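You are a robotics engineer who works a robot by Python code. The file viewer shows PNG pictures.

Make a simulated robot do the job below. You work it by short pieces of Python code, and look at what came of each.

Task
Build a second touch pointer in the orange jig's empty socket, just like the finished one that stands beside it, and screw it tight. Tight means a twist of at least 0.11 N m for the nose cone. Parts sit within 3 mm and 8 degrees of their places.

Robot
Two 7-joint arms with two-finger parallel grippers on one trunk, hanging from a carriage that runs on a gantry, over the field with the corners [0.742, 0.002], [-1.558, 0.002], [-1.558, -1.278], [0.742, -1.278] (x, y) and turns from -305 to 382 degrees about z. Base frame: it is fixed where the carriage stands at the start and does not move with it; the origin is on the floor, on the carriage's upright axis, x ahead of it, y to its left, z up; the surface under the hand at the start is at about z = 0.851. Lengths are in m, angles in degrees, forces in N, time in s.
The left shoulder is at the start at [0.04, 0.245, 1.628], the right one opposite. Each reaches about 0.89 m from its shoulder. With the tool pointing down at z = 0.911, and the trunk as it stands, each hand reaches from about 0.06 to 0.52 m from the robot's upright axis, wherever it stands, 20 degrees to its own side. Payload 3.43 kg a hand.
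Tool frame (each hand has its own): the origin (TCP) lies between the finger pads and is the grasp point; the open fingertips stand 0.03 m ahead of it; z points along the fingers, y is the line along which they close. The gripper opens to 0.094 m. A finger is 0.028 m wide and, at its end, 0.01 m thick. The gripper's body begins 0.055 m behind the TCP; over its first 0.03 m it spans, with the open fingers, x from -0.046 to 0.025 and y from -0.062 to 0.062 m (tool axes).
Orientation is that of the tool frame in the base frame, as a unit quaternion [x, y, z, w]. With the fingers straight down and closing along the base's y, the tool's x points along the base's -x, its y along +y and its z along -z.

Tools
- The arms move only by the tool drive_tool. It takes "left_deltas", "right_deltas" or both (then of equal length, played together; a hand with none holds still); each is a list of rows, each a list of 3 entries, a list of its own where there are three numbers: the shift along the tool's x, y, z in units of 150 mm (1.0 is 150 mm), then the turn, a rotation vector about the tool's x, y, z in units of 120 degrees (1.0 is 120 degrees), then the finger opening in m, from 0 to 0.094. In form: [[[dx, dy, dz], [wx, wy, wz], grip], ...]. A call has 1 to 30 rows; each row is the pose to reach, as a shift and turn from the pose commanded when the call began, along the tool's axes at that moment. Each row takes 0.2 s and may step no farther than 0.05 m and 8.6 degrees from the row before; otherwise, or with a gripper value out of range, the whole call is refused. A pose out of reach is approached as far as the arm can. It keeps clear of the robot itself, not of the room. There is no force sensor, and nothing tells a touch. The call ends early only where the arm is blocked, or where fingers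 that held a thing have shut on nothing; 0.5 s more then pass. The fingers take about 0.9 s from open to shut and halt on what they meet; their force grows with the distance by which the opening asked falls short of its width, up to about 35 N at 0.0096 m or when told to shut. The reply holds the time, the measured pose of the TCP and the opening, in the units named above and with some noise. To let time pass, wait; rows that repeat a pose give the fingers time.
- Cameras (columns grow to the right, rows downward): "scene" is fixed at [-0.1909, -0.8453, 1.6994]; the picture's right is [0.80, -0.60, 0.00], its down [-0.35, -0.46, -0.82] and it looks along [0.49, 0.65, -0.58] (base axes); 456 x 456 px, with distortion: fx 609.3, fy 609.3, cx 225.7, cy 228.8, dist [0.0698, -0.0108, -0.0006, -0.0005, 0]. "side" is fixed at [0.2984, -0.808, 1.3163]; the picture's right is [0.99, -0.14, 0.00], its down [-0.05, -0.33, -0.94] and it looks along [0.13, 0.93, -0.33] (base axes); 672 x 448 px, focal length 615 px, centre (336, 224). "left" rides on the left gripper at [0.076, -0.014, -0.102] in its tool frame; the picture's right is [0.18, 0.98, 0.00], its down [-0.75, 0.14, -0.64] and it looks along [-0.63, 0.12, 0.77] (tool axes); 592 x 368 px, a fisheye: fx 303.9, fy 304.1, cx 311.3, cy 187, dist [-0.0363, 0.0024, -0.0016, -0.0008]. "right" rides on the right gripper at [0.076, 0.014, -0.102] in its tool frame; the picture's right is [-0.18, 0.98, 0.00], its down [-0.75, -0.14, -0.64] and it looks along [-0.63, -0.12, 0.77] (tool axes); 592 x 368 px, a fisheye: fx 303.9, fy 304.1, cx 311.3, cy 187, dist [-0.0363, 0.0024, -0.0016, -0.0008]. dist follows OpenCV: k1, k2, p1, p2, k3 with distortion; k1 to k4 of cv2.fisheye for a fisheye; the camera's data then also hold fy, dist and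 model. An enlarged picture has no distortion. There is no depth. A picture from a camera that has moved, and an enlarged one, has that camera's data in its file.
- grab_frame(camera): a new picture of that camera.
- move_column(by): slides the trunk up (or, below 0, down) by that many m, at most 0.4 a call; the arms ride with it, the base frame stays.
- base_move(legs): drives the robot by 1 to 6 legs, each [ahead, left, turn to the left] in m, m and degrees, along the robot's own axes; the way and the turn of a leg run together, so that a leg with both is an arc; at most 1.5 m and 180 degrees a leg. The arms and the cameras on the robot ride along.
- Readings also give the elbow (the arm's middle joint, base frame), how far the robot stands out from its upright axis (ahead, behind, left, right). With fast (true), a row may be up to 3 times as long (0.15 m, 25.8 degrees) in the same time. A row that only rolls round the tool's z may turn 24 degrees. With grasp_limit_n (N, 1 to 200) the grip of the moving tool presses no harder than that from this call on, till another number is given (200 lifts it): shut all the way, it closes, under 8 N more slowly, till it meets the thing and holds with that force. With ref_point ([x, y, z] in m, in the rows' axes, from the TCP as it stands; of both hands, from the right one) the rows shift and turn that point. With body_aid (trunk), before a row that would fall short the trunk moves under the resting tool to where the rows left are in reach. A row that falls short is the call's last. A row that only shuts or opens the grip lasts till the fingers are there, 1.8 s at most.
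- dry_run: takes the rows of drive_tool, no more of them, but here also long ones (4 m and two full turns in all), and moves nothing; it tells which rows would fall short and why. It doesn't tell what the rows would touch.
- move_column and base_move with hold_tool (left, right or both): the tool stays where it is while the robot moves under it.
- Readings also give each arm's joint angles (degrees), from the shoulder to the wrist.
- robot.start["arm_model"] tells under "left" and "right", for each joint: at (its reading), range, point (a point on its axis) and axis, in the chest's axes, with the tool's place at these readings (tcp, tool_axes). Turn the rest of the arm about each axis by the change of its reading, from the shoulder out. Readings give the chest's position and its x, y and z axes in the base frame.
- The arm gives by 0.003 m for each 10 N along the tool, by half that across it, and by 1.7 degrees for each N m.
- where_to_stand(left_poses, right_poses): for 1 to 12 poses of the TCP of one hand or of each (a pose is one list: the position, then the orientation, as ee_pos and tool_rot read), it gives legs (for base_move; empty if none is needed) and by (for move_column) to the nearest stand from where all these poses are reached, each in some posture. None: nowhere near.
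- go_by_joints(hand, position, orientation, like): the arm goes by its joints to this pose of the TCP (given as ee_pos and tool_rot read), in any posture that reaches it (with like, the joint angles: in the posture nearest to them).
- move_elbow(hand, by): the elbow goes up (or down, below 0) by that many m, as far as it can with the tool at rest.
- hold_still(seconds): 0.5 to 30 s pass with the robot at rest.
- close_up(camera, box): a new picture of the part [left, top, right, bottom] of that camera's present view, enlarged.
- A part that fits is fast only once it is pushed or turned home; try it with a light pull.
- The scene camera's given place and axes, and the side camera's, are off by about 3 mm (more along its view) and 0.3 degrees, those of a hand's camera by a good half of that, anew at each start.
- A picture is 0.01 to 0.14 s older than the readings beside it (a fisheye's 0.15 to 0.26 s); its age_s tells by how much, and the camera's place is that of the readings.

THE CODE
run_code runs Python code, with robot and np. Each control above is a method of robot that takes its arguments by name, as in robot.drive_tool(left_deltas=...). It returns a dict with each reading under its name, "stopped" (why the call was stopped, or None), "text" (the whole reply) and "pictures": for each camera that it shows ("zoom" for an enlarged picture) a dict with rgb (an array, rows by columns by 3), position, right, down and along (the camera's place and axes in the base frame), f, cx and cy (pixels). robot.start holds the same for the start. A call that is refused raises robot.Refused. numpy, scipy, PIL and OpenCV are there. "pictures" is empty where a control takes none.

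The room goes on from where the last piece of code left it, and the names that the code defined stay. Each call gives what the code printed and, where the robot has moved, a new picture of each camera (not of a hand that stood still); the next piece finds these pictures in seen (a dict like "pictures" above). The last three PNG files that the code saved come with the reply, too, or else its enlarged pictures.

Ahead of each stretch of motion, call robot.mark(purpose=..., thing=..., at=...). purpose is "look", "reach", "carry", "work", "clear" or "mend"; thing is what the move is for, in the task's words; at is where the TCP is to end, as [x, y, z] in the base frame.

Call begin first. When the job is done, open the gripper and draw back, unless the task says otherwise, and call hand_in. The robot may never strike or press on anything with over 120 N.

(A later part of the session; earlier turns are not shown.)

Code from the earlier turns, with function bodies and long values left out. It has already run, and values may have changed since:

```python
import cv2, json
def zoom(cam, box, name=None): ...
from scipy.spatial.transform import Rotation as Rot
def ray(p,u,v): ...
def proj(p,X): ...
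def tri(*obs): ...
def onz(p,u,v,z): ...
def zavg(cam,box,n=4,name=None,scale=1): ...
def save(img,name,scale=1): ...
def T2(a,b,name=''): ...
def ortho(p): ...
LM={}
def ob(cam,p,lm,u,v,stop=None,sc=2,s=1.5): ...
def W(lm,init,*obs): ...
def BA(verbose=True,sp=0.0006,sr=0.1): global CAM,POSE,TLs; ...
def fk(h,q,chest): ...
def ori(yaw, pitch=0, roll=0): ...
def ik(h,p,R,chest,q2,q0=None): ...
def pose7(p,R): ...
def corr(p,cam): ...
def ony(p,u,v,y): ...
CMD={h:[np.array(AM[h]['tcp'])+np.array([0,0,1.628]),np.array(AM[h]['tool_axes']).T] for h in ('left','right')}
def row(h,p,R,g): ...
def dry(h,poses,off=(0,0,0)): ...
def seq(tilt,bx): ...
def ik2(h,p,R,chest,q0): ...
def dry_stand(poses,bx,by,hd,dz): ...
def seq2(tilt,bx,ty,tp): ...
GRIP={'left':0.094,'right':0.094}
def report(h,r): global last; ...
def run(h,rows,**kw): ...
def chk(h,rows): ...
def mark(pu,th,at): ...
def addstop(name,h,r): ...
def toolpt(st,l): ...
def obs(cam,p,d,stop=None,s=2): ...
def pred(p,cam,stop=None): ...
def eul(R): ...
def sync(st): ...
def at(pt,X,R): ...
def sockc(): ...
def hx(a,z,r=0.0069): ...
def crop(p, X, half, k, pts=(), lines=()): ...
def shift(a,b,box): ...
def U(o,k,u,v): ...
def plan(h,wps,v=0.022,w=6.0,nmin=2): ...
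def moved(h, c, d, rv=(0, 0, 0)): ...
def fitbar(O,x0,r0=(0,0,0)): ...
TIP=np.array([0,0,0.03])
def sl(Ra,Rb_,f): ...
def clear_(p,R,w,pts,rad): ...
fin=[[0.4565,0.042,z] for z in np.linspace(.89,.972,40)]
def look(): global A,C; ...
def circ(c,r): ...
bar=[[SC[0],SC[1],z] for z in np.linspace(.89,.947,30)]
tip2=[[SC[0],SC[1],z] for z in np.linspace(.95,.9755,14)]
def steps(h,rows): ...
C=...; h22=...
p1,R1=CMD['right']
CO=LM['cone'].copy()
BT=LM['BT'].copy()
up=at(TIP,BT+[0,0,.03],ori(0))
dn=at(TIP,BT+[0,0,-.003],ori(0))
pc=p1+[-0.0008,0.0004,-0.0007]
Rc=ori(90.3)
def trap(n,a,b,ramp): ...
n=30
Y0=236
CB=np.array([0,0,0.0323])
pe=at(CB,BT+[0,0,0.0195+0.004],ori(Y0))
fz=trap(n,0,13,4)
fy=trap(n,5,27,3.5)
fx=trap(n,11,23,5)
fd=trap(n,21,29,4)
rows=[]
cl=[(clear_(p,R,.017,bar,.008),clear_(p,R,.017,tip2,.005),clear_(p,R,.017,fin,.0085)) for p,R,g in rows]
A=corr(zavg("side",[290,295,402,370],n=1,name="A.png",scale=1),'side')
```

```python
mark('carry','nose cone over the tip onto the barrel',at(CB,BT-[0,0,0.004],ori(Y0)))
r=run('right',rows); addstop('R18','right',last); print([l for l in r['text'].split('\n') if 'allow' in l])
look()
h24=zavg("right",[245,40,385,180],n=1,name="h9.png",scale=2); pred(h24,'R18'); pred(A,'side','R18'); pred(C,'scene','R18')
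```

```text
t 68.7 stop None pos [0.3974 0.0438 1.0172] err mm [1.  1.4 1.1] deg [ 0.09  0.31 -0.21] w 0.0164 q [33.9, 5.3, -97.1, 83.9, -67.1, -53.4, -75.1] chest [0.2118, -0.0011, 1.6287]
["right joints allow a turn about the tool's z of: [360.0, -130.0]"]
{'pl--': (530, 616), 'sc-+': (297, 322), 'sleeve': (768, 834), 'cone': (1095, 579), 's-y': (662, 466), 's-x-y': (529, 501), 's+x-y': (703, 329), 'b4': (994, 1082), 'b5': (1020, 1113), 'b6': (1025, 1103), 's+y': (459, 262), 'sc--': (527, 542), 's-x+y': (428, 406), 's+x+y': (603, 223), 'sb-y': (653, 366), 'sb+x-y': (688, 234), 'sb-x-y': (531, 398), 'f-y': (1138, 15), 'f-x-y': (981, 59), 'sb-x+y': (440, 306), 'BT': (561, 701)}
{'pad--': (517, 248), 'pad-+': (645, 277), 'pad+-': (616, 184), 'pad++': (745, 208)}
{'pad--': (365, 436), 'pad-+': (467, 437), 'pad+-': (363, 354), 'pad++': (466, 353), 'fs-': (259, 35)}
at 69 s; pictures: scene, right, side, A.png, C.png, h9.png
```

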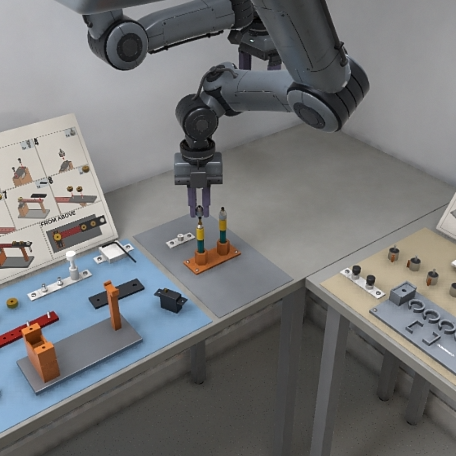

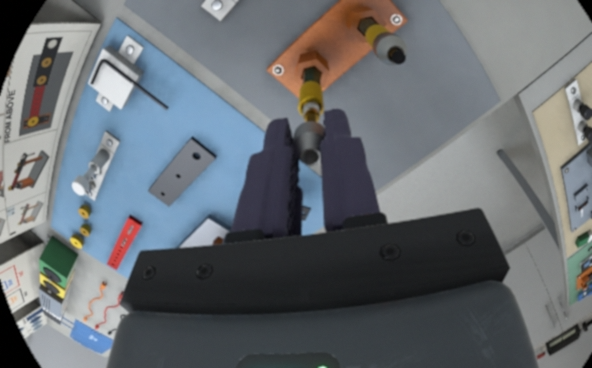

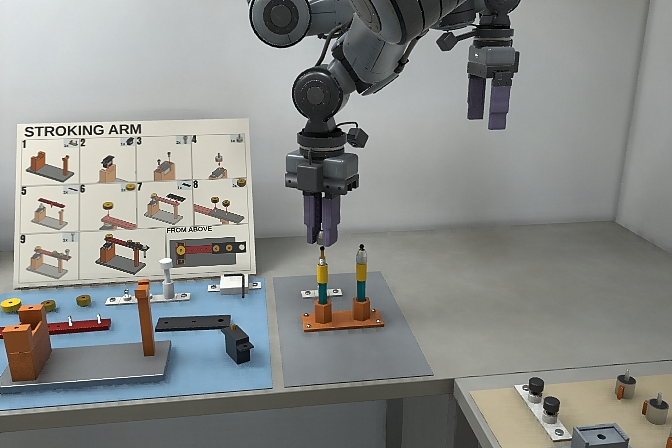

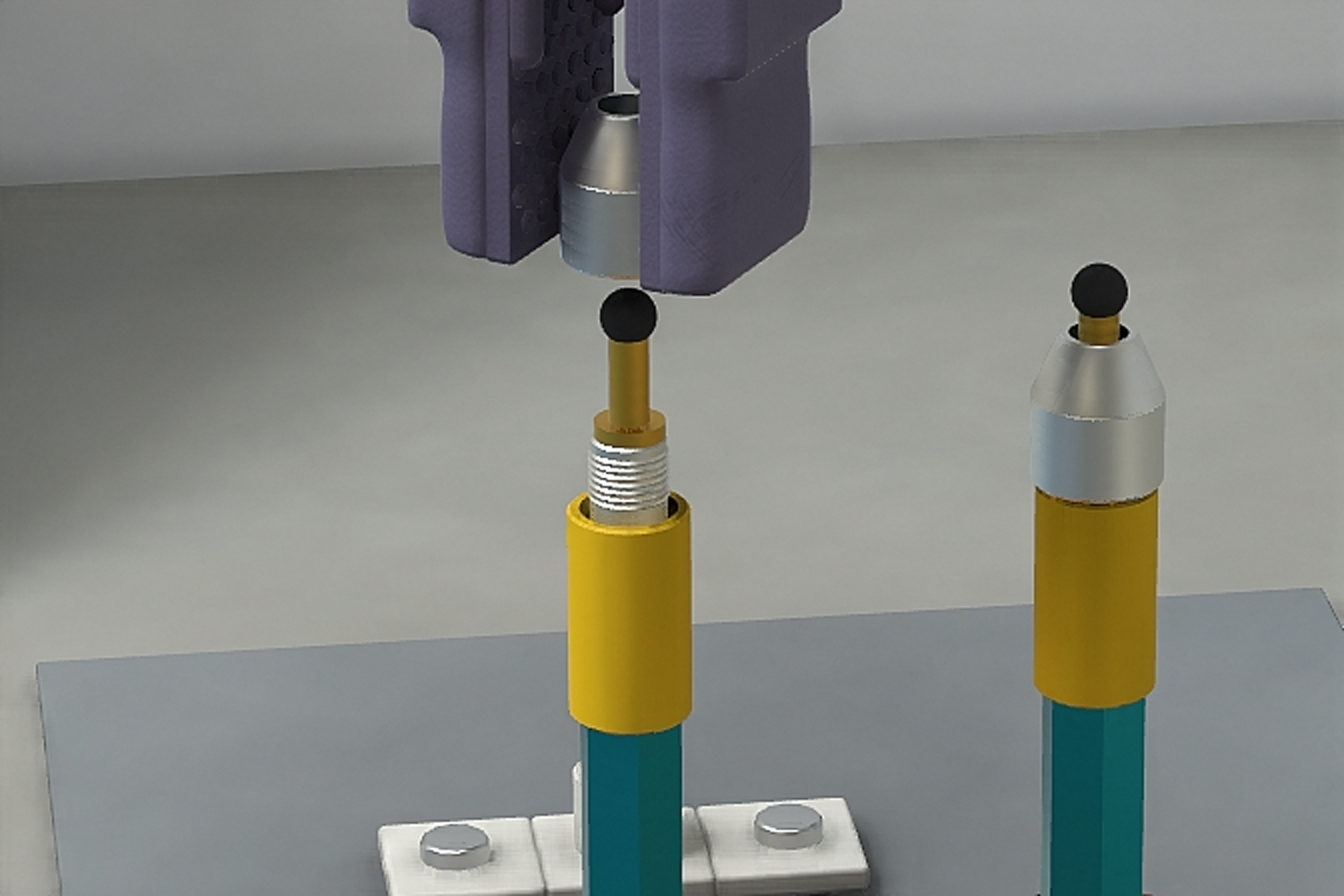

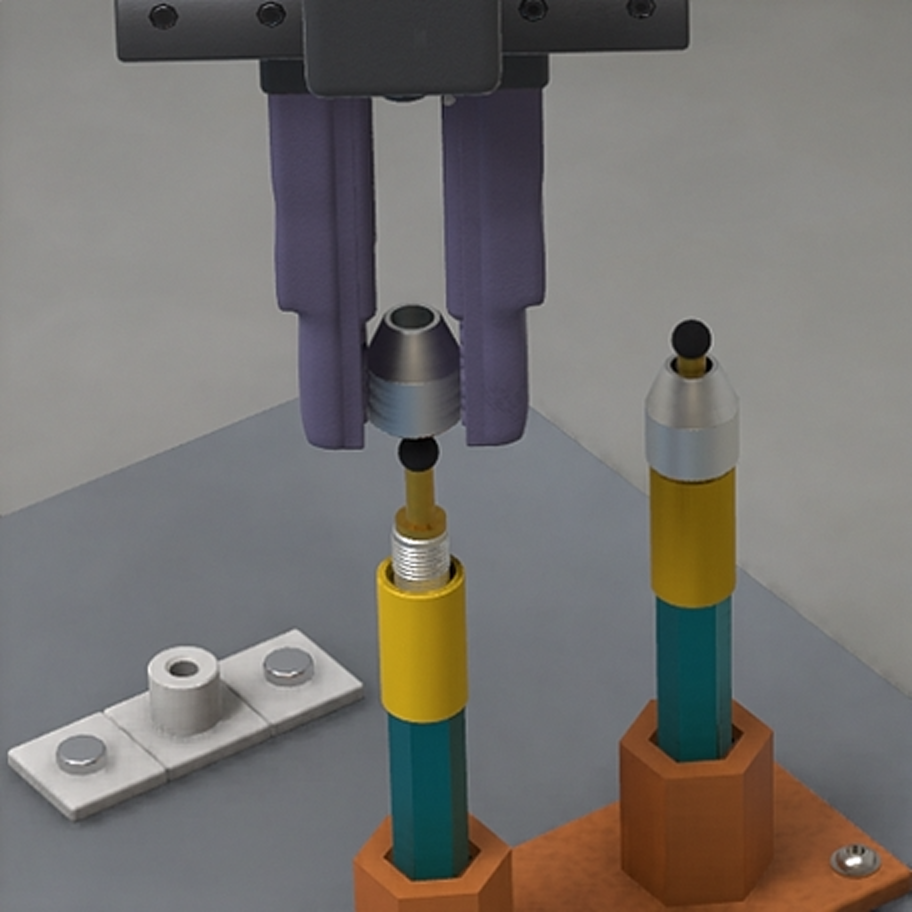

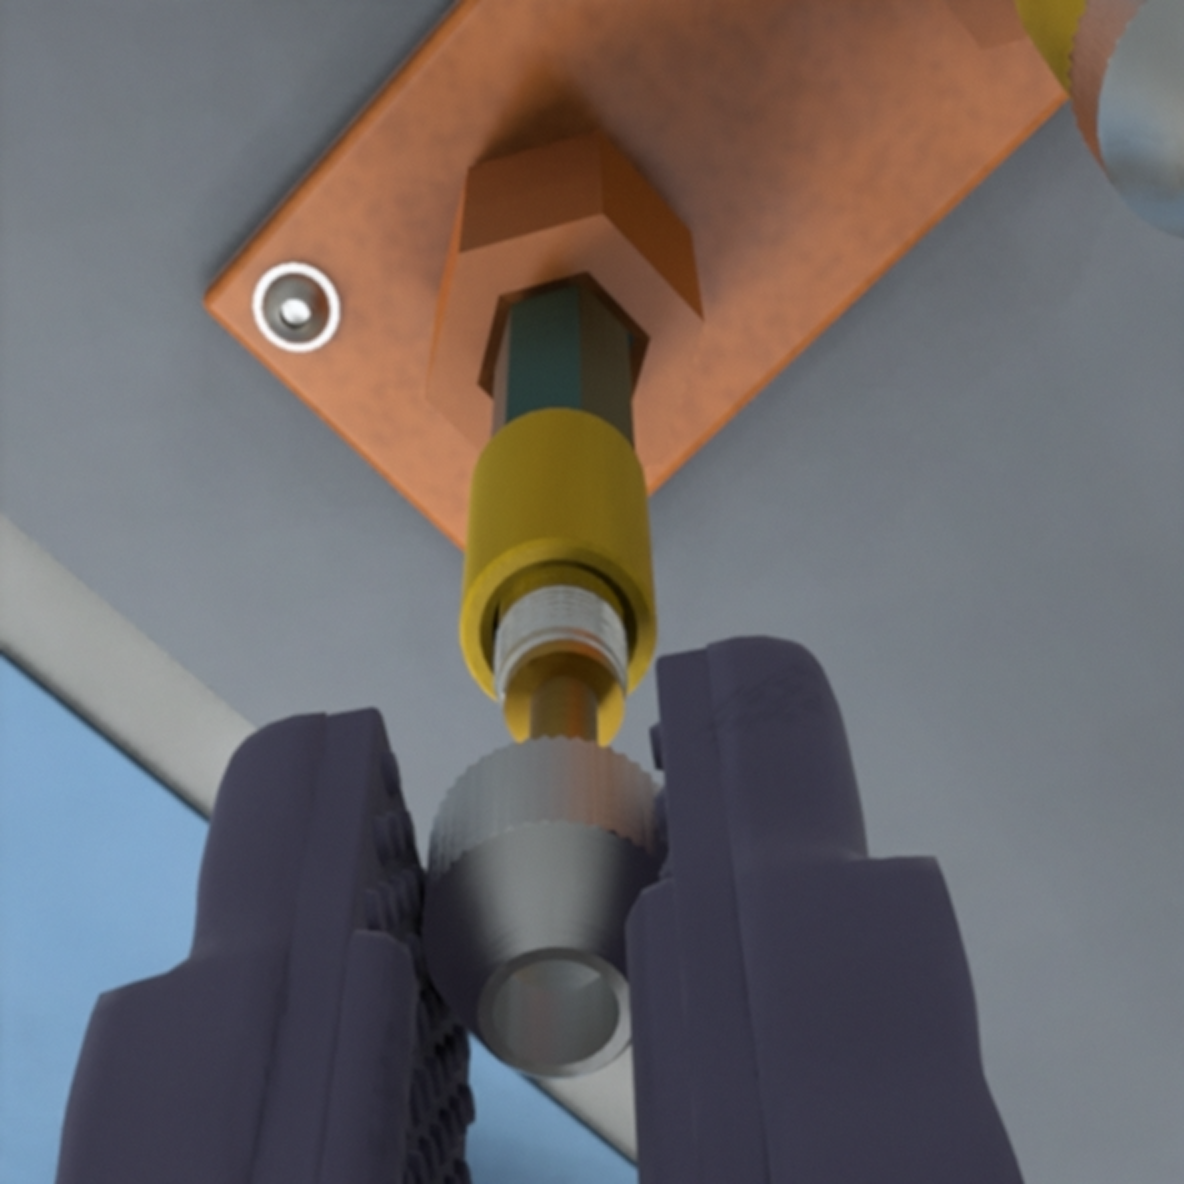

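```python
obs('R18',h24,{'sc-+':(296,313),'s+x-y':(704,322),'s+y':(458,253),'s+x+y':(604,213),'s-x+y':(427,397),'sb+x-y':(689,226)})
obs('side',A,{'pad--':(511,264),'pad-+':(641,291)},'R18',1.5)
obs('scene',C,{'pad--':(364,447),'pad-+':(467,446)},'R18',1.5)
BA(verbose=False,sp=0.001,sr=0.2); SC=sockc(); print((POSE['R18'][0]-CMD['right'][0])*1000,eul(POSE['R18'][1])); sync('R18'); p1,R1=CMD['right']
A=corr(A,'side'); C=corr(C,'scene'); H=corr(h24,'R18'); BT=LM['BT'].copy()
bl,e=tri((A,628.5/2,315.5/2),(C,418/2,453/2)); print('ball',(bl-BT)*1000,e)
fl,e=tri((A,629.5/2,421/2),(C,421/2,518/2),(H,564/2,710/2)); print('collar',(fl-BT)*1000,e)
ct,e=tri((A,626/2,105/2),(C,412/2,317/2),(H,556/2,1012/2)); print('cone top',(ct-BT)*1000,e,R1.T@(ct-p1)*1000)
print('cone bottom',(p1+R1@CB-BT)*1000)
print('finished: cone top',ony(A,1099/2,333/2,0.0418)[2]-BT[2],'cone bottom',ony(A,1097/2,502/2,0.0418-.0087)[2]-BT[2],'shoulder',ony(A,1097/2,419/2,0.0418-.0087)[2]-BT[2])
print('mine: bottom',ony(A,627/2,278/2,ct[1]-.0087)[2]-BT[2],'shoulder',ony(A,627/2,193/2,ct[1]-.0087)[2]-BT[2])
```

```text
[ 0.3935  0.7722 -0.1903] [-124.1338    0.1819   -0.3746]
ball [ 0.2133  0.0535 15.9625] [np.float64(0.18), np.float64(0.18)]
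collar [ 0.1979 -0.1977  2.0441] [np.float64(0.09), np.float64(0.06), np.float64(0.04)]
cone top [ 0.5049  1.0088 43.6099] [np.float64(0.15), np.float64(0.04), np.float64(0.16)] [ 0.3825  0.0297 11.878 ]
cone bottom [ 0.1188  0.7302 23.1899]
finished: cone top 0.010723120573270184 cone bottom -0.008542052438856529 shoulder 0.0027013548410135257
mine: bottom 0.024160984137812425 shoulder 0.035328825938240715
at 69 s; pictures: none, as the robot has not moved
```

```python
Ct=R1.T@(ct-p1); R2=ori(eul(R1)[0]); AX=BT+[0.00015,-0.0001,0]
rows=plan('right',[(at(Ct,AX+[0,0,0.038],R2),R2,None,1.3),(at(Ct,AX+[0,0,0.0225],R2),R2)],v=0.004)
r=run('right',rows); look()
h25=zavg("right",[245,40,385,180],n=1,name="h9.png",scale=2)
print(2*proj(A,AX+[0,0,.0225]),2*proj(C,AX+[0,0,.0225]))
```

```text
t 70.7 stop None pos [0.3956 0.0418 0.9953] err mm [-0.8 -0.3  0.5] deg [ 0.11 -0.46 -0.07] w 0.0164 q [33.8, 5.2, -100.0, 81.0, -60.5, -52.6, -79.5] chest [0.2118, -0.0011, 1.6287]
[626.8972 268.1385] [417.4732 421.6915]
at 71 s; pictures: scene, right, side, A.png, C.png, h9.png
```

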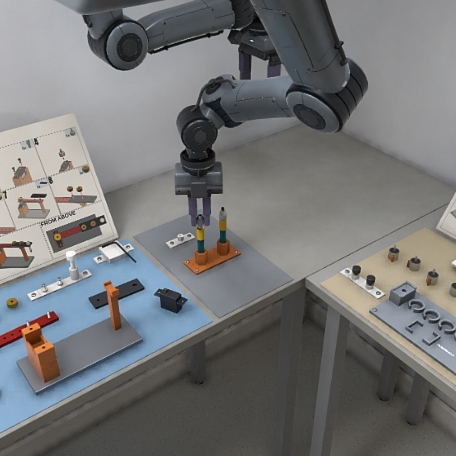

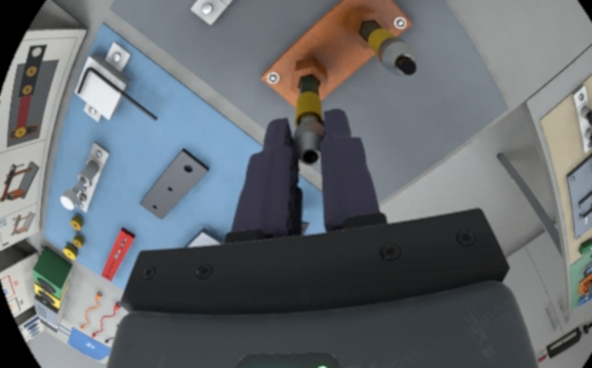

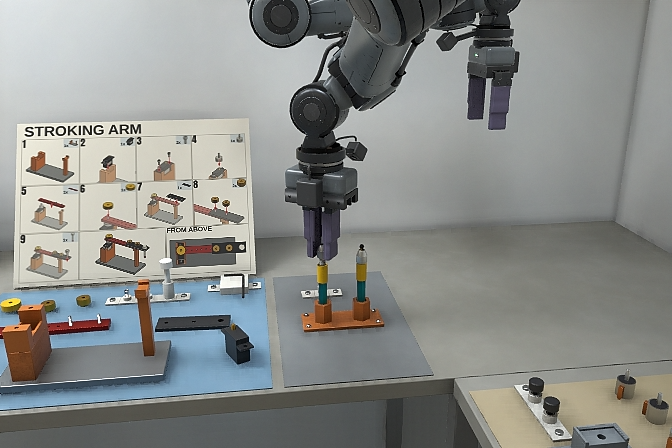

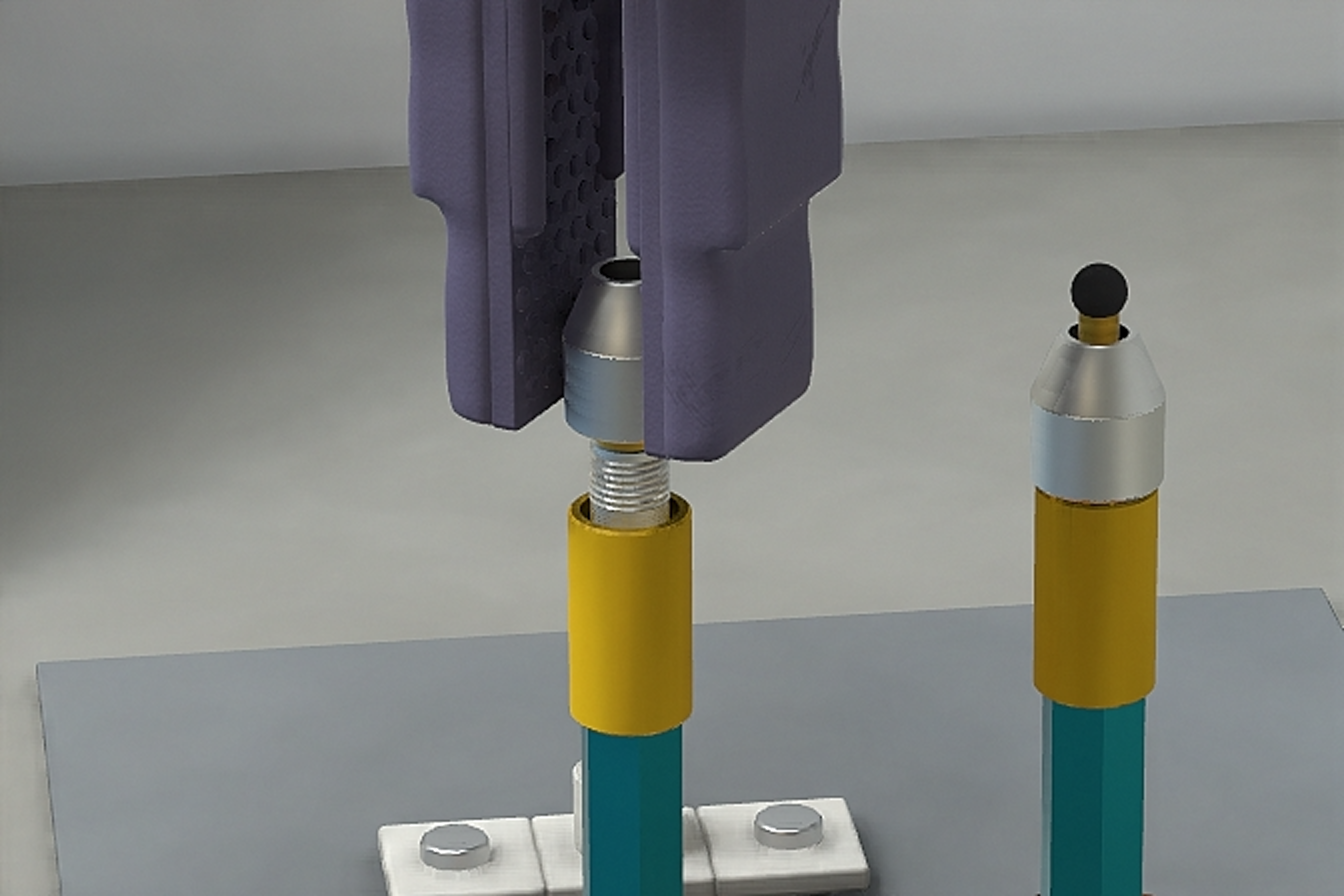

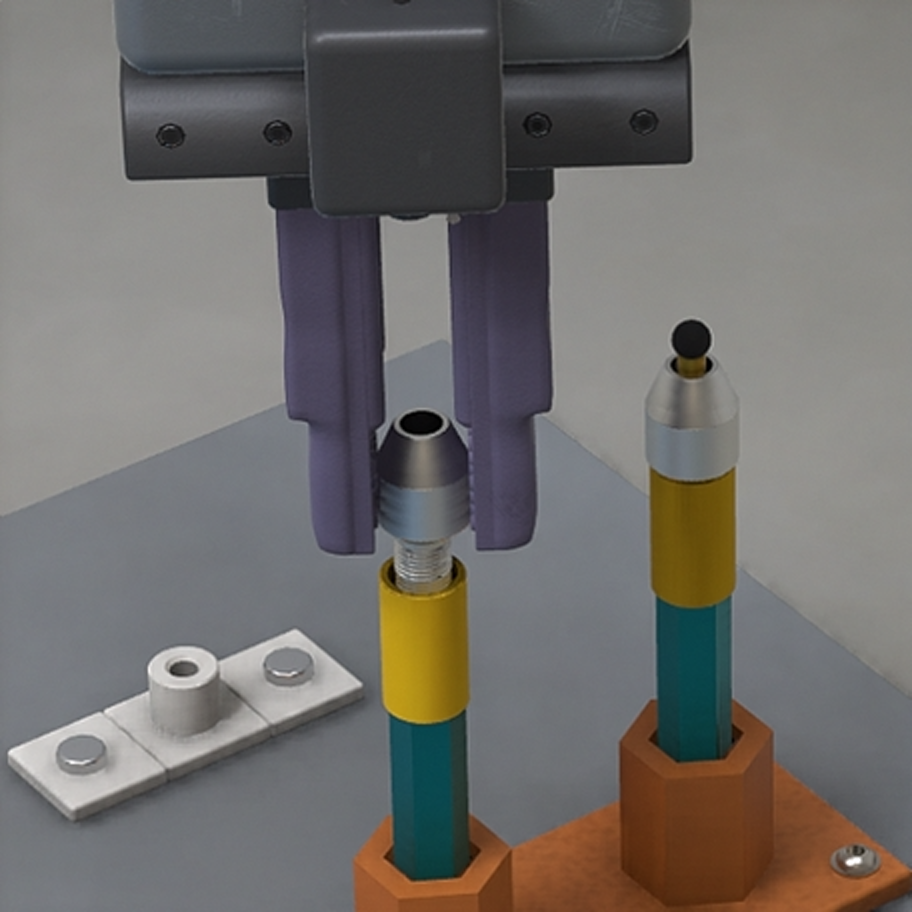

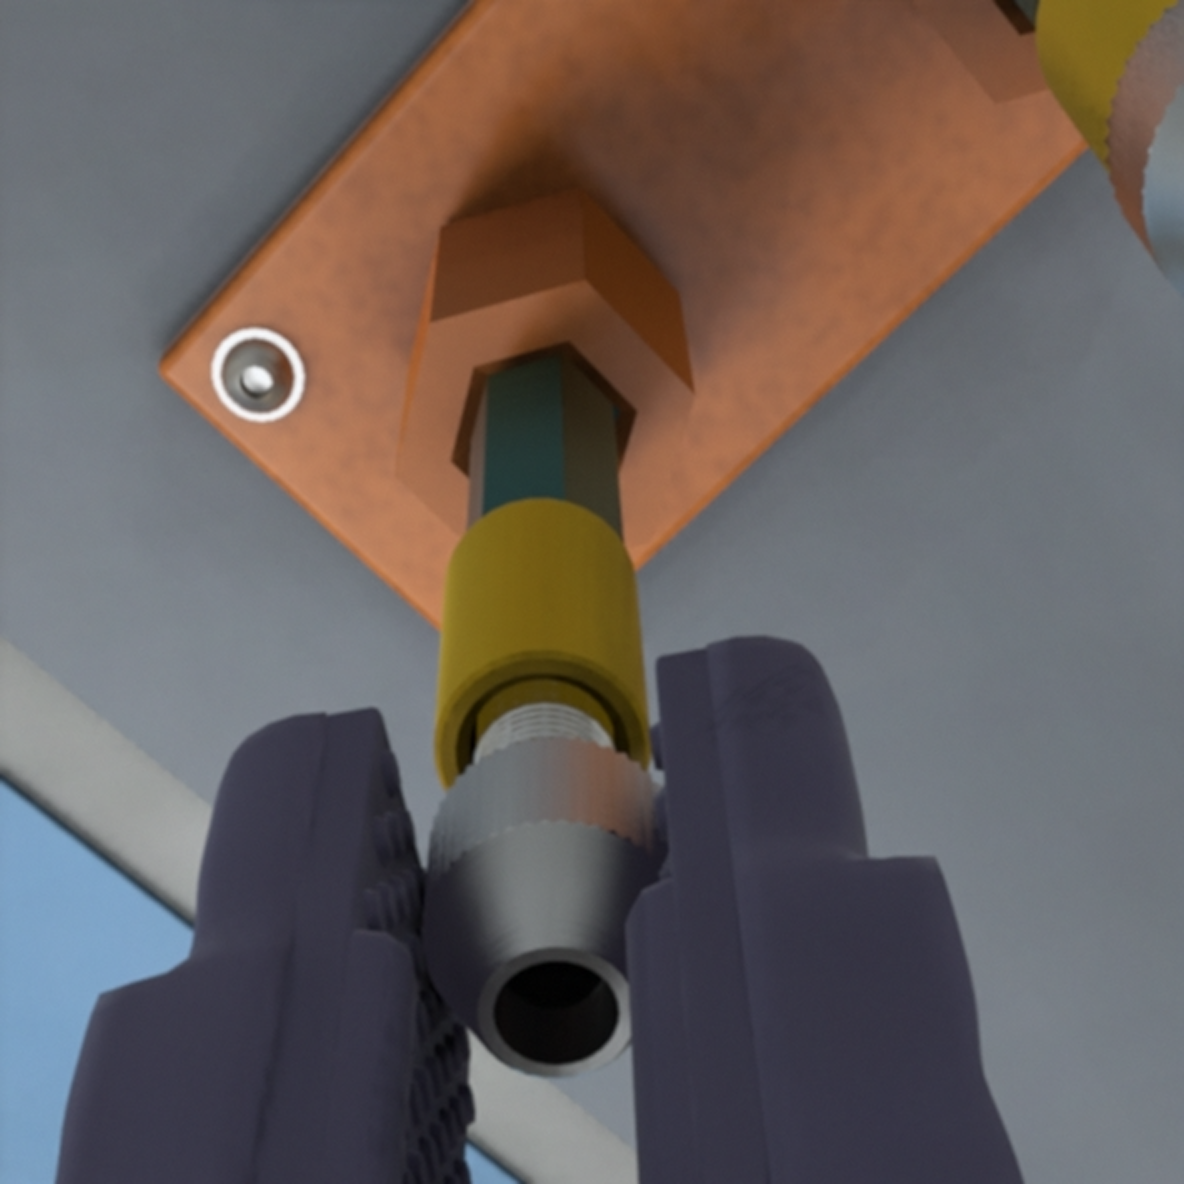

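```python
A0,C0=A,C
rows=plan('right',[moved('right',AX,[-0.0001,0.0002,-0.007])],v=0.003)
r=run('right',rows); look()
h26=zavg("right",[245,70,385,210],n=1,name="h9.png",scale=2)
def match(a,b,box,rng=70):
    l,t,r_,b_=box; g=lambda im:cv2.resize(cv2.cvtColor(im,cv2.COLOR_RGB2GRAY),None,fx=4,fy=4,interpolation=cv2.INTER_CUBIC)
    l2,t2=max(0,l-12),max(0,t-rng); m=cv2.matchTemplate(g(b['rgb'][t2:b_+rng,l2:r_+12]),g(a['rgb'][t:b_,l:r_]),cv2.TM_CCOEFF_NORMED)
    _,mx,_,loc=cv2.minMaxLoc(m); return np.array([loc[0]/4+l2-l,loc[1]/4+t2-t]),round(mx,2)
kA=(proj(A,AX)-proj(A,AX+[0,0,.01]))[1]/10; kC=(proj(C,AX)-proj(C,AX+[0,0,.01]))[1]/10
d,m=match(A0,A,(284,160,320,200)); print('side mm',d/kA,m); d,m=match(C0,C,(190,228,234,256)); print('scene mm',d/kC,m)
```

```text
t 71.9 stop None pos [0.3957 0.0401 0.989 ] err mm [-0.6 -2.2  1.2] deg [ 0.11 -0.46 -0.07] w 0.0164 q [33.8, 4.9, -100.8, 79.7, -58.6, -51.9, -80.8] chest [0.2118, -0.0011, 1.6287]
side mm [-0.1347  6.8047] 0.97
scene mm [0.     6.7551] 1.0
at 72 s; pictures: scene, right, side, A.png, C.png, h9.png
```

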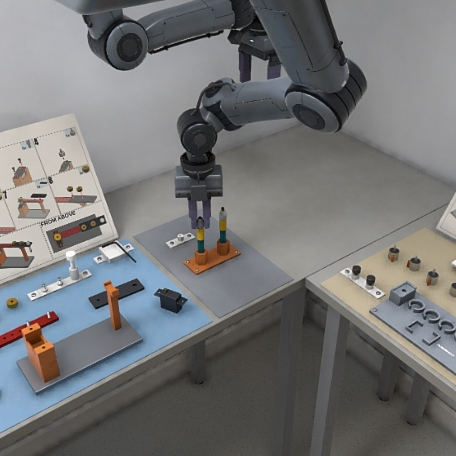

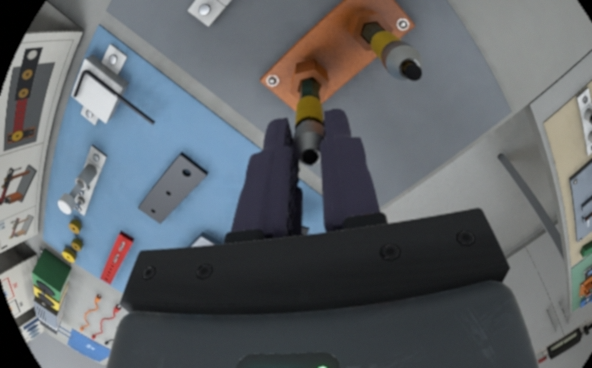

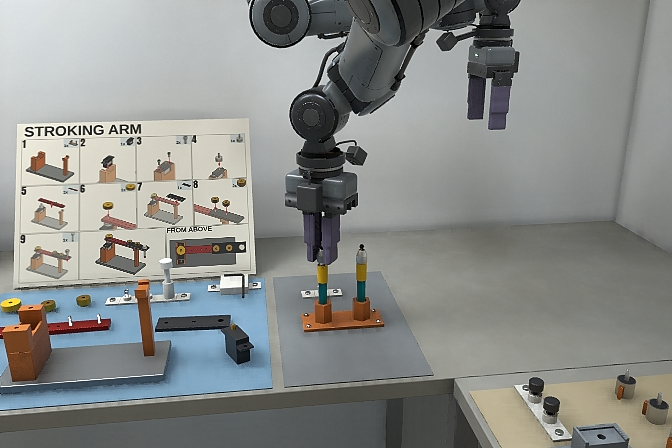

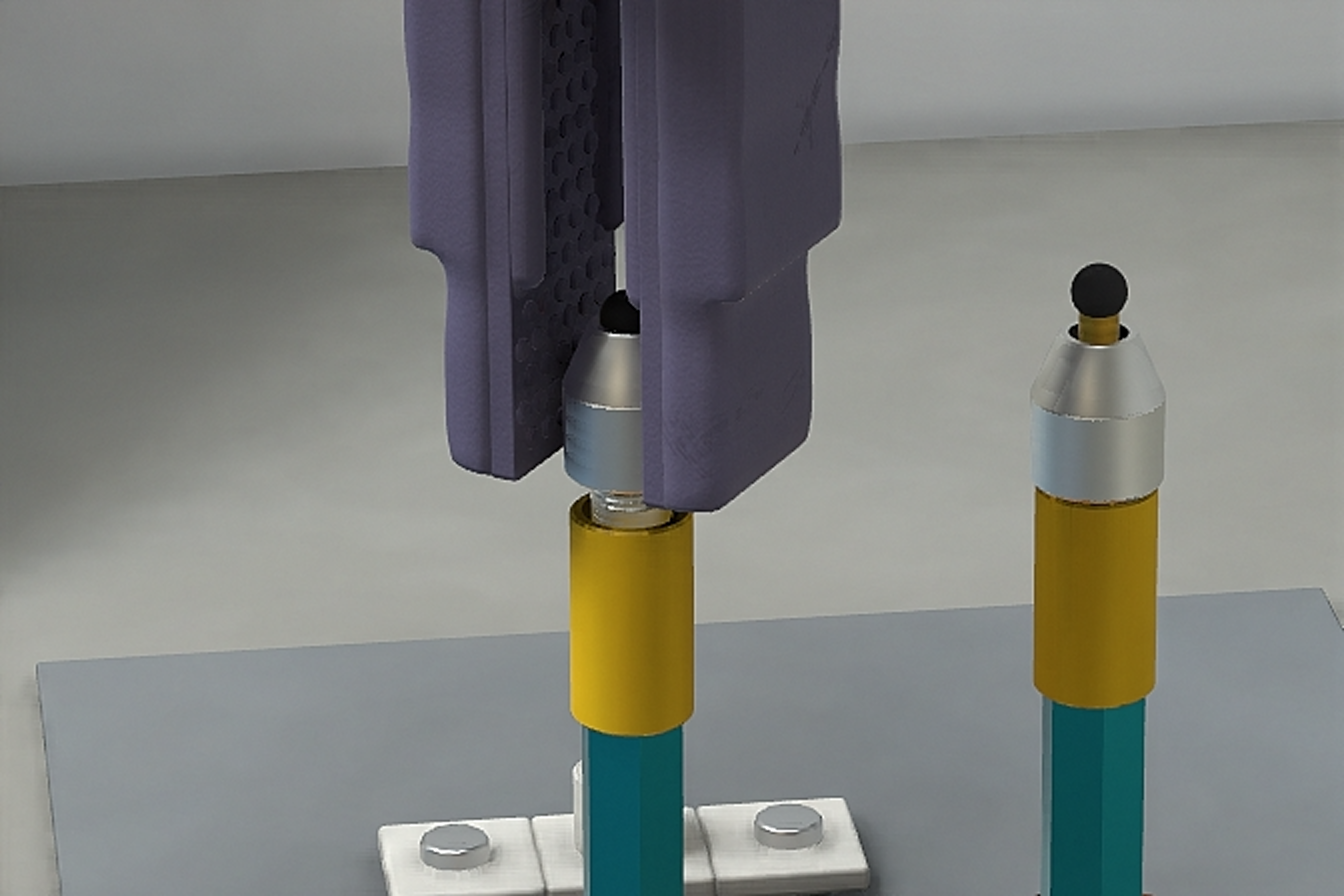

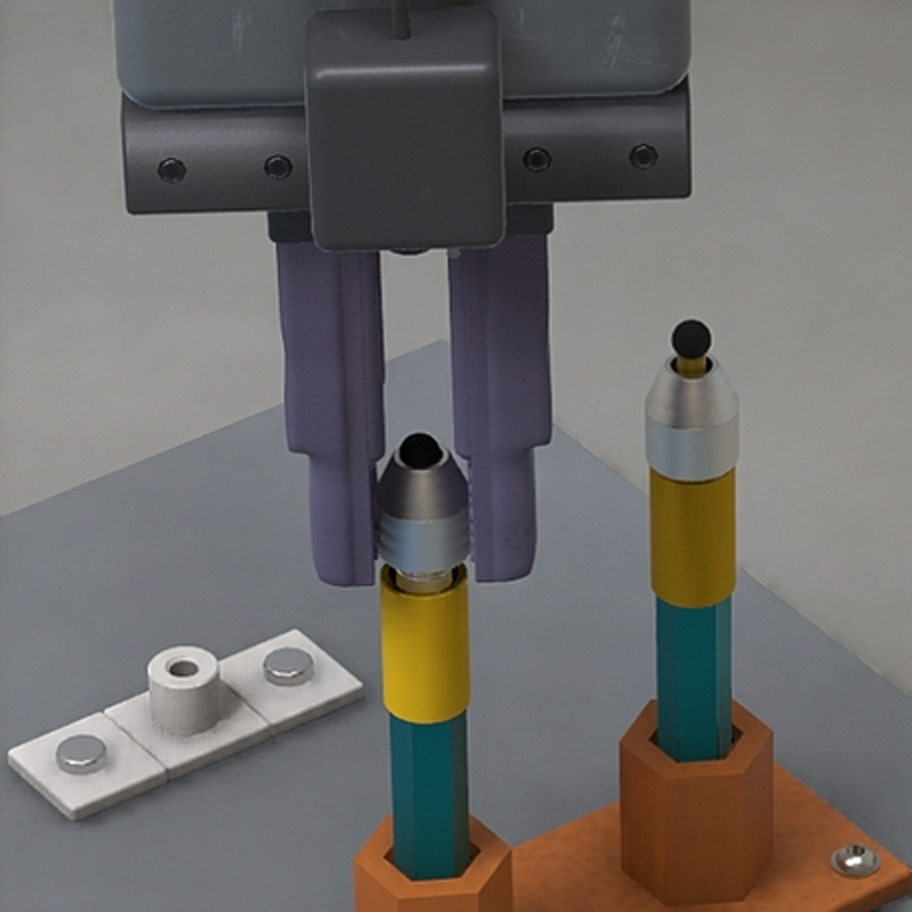

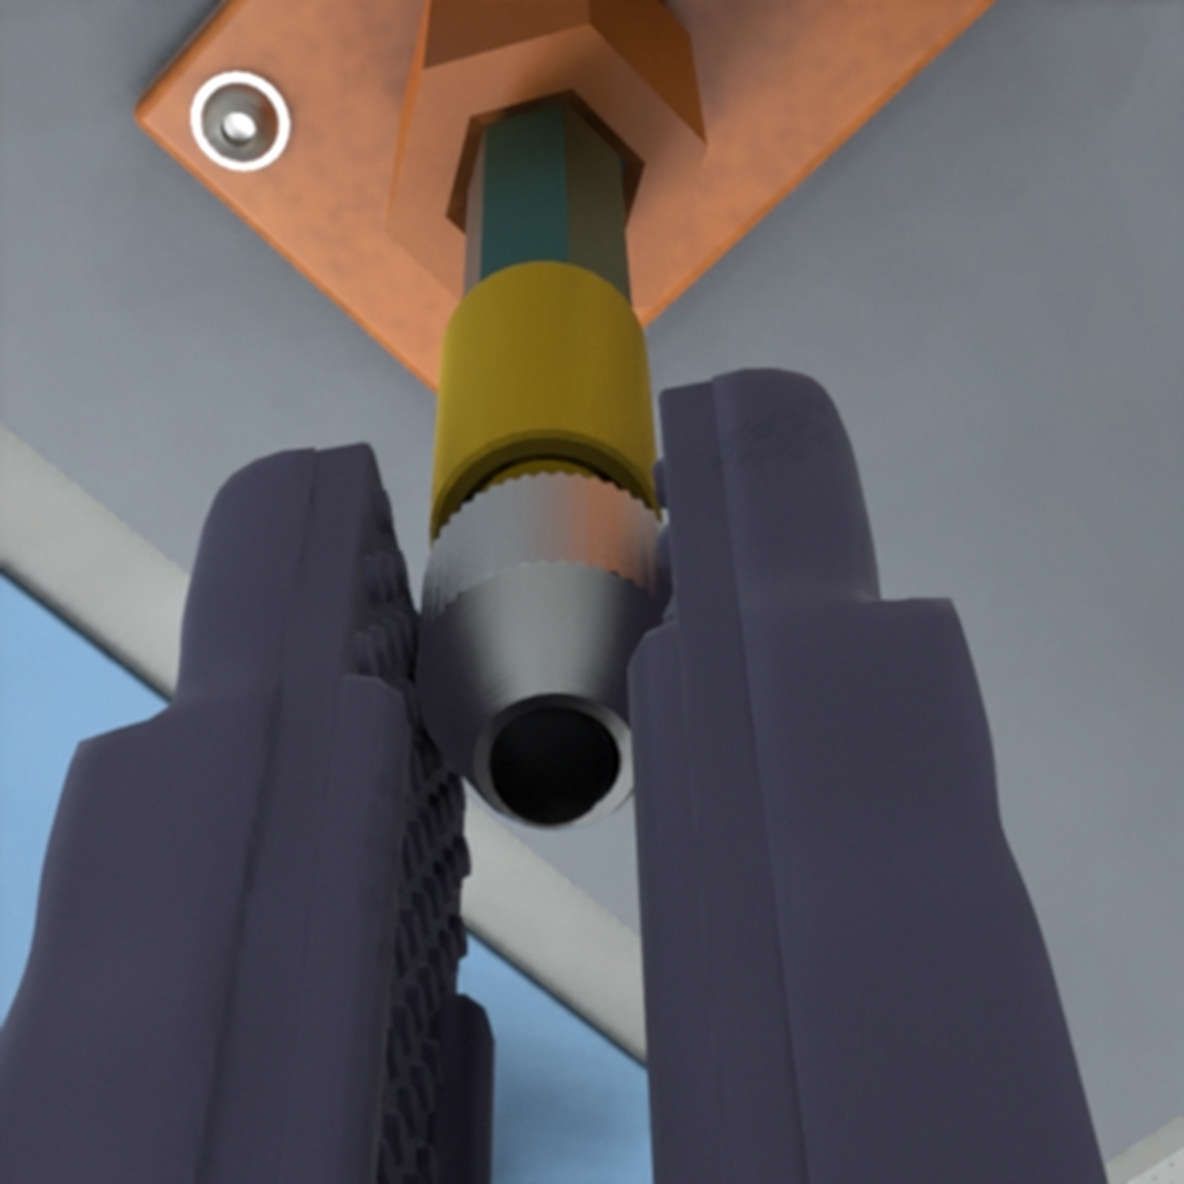

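```python
rows=plan('right',[moved('right',AX,[0,0,-0.0032])],v=0.003)
r=run('right',rows); look()
h27=zavg("right",[245,70,385,210],n=1,name="h9.png",scale=2)
d,m=match(A0,A,(284,160,320,200)); print('side mm',d/kA,m); d,m=match(C0,C,(190,228,234,256)); print('scene mm',d/kC,m)
d,m=match(C0,C,(60,50,150,95)); print('hand body mm',d/kC,m)
```

```text
t 72.6 stop None pos [0.3971 0.0431 0.9873] err mm [0.8 0.8 2.7] deg [ 0.01 -0.51 -0.07] w 0.0164 q [33.7, 4.7, -101.0, 79.2, -58.1, -51.7, -81.2] chest [0.2118, -0.0011, 1.6289]
side mm [-0.0674  8.1522] 0.97
scene mm [-0.5361  7.8273] 1.0
hand body mm [-0.2144  8.7923] 0.99
at 73 s; pictures: scene, side, A.png, C.png, h9.png
```

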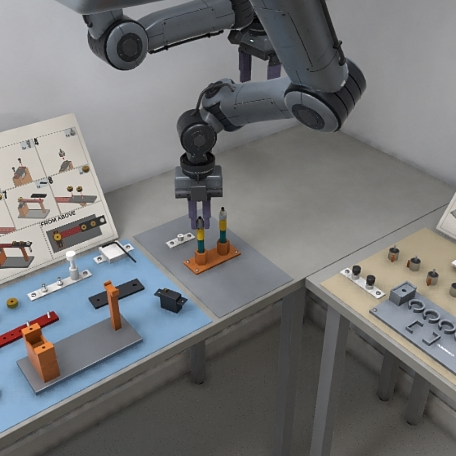

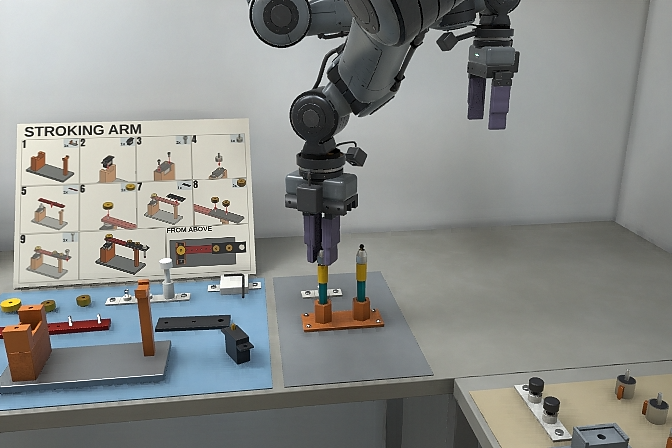

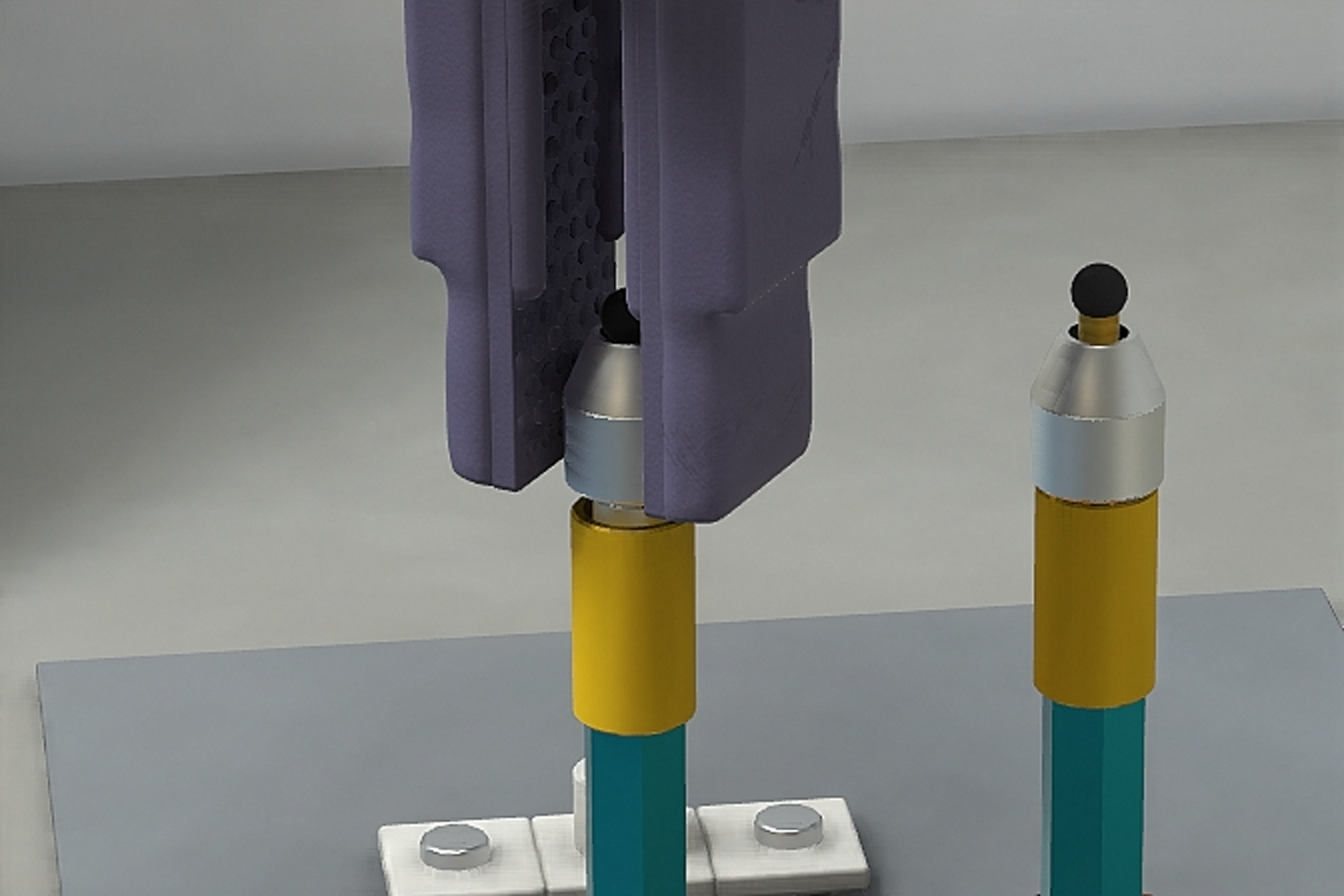

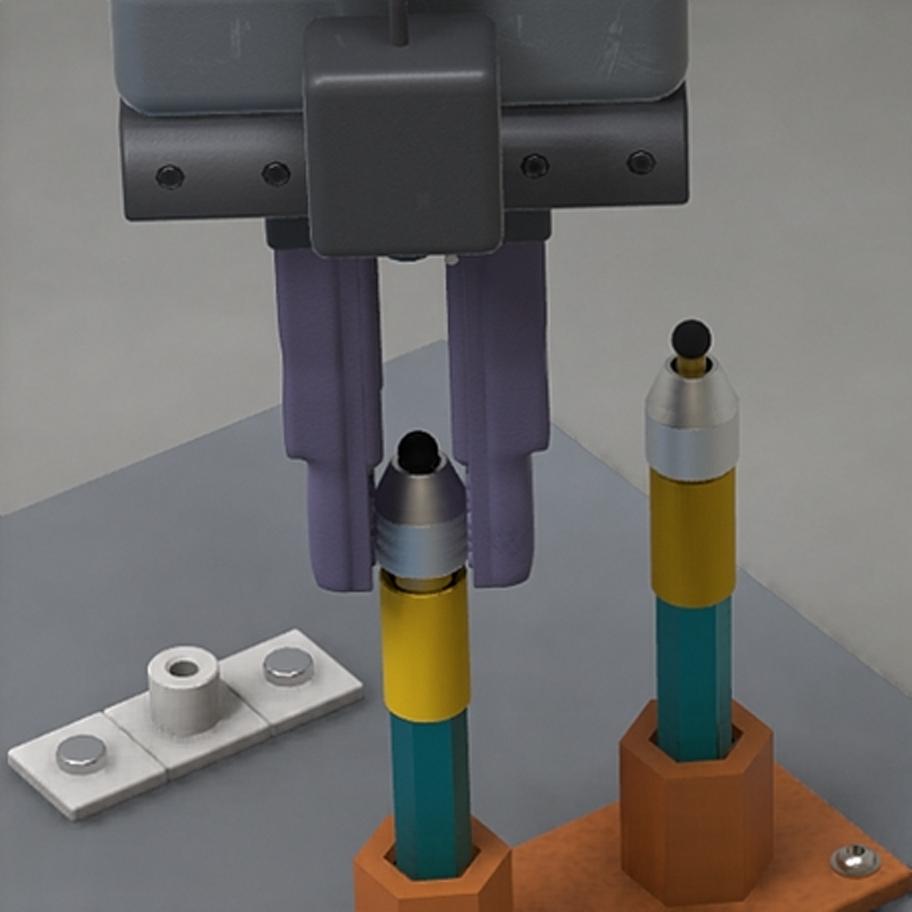

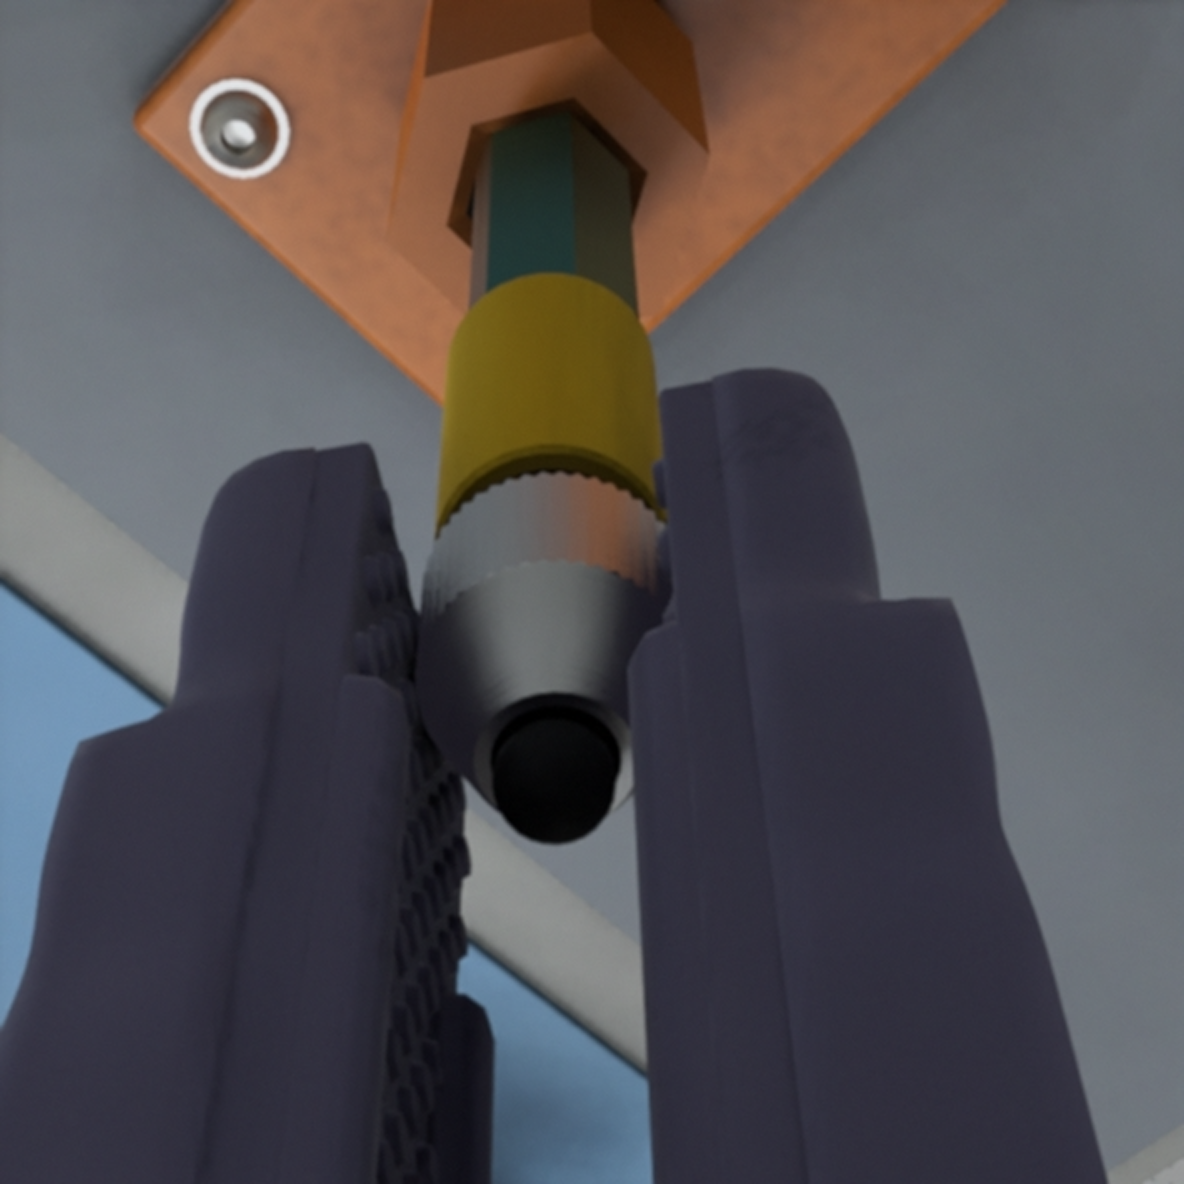

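```python
def rollrows(deg,g,step=20):
    n=int(np.ceil(abs(deg)/step))+3
    i=np.arange(n)+0.5; s=np.clip(np.minimum(i/2.5,((n-i)/3.5)**1.4),0,1); f=np.cumsum(s)/s.sum()
    return [[[0,0,0],[0,0,float(deg*x/120)],g] for x in f]
def roll(deg,g,step=20,**kw):
    rows=rollrows(deg,g,step); t=robot.dry_run(right_deltas=rows)['text']
    if 'every row' not in t: print(t); return None
    r=robot.drive_tool(right_deltas=rows,**kw)
    CMD['right'][1]=CMD['right'][1]@Rot.from_euler('z',deg,degrees=True).as_matrix(); GRIP['right']=g; report('right',r)
    print([l for l in r['text'].split('\n') if 'allow' in l or 'stop' in l],'yaw',eul(CMD['right'][1]).round(1)); return r
mark('work','screw the nose cone onto the barrel',CMD['right'][0])
r=roll(270,0.0,step=18); look()
h28=zavg("right",[245,70,385,210],n=1,name="h9.png",scale=2)
```

```text
t 76.4 stop None pos [0.3968 0.0419 0.987 ] err mm [ 0.5 -0.4  2.4] deg [-0.29 -0.15 -0.2 ] w 0.0163 q [-12.2, -0.6, -57.8, 82.5, 39.0, -72.8, 53.8] chest [0.2118, -0.0011, 1.6293]
["right joints allow a turn about the tool's z of: [40.0, -360.0]"] yaw [-34.1  -0.    0. ]
at 76 s; pictures: scene, right, side, A.png, C.png, h9.png
```

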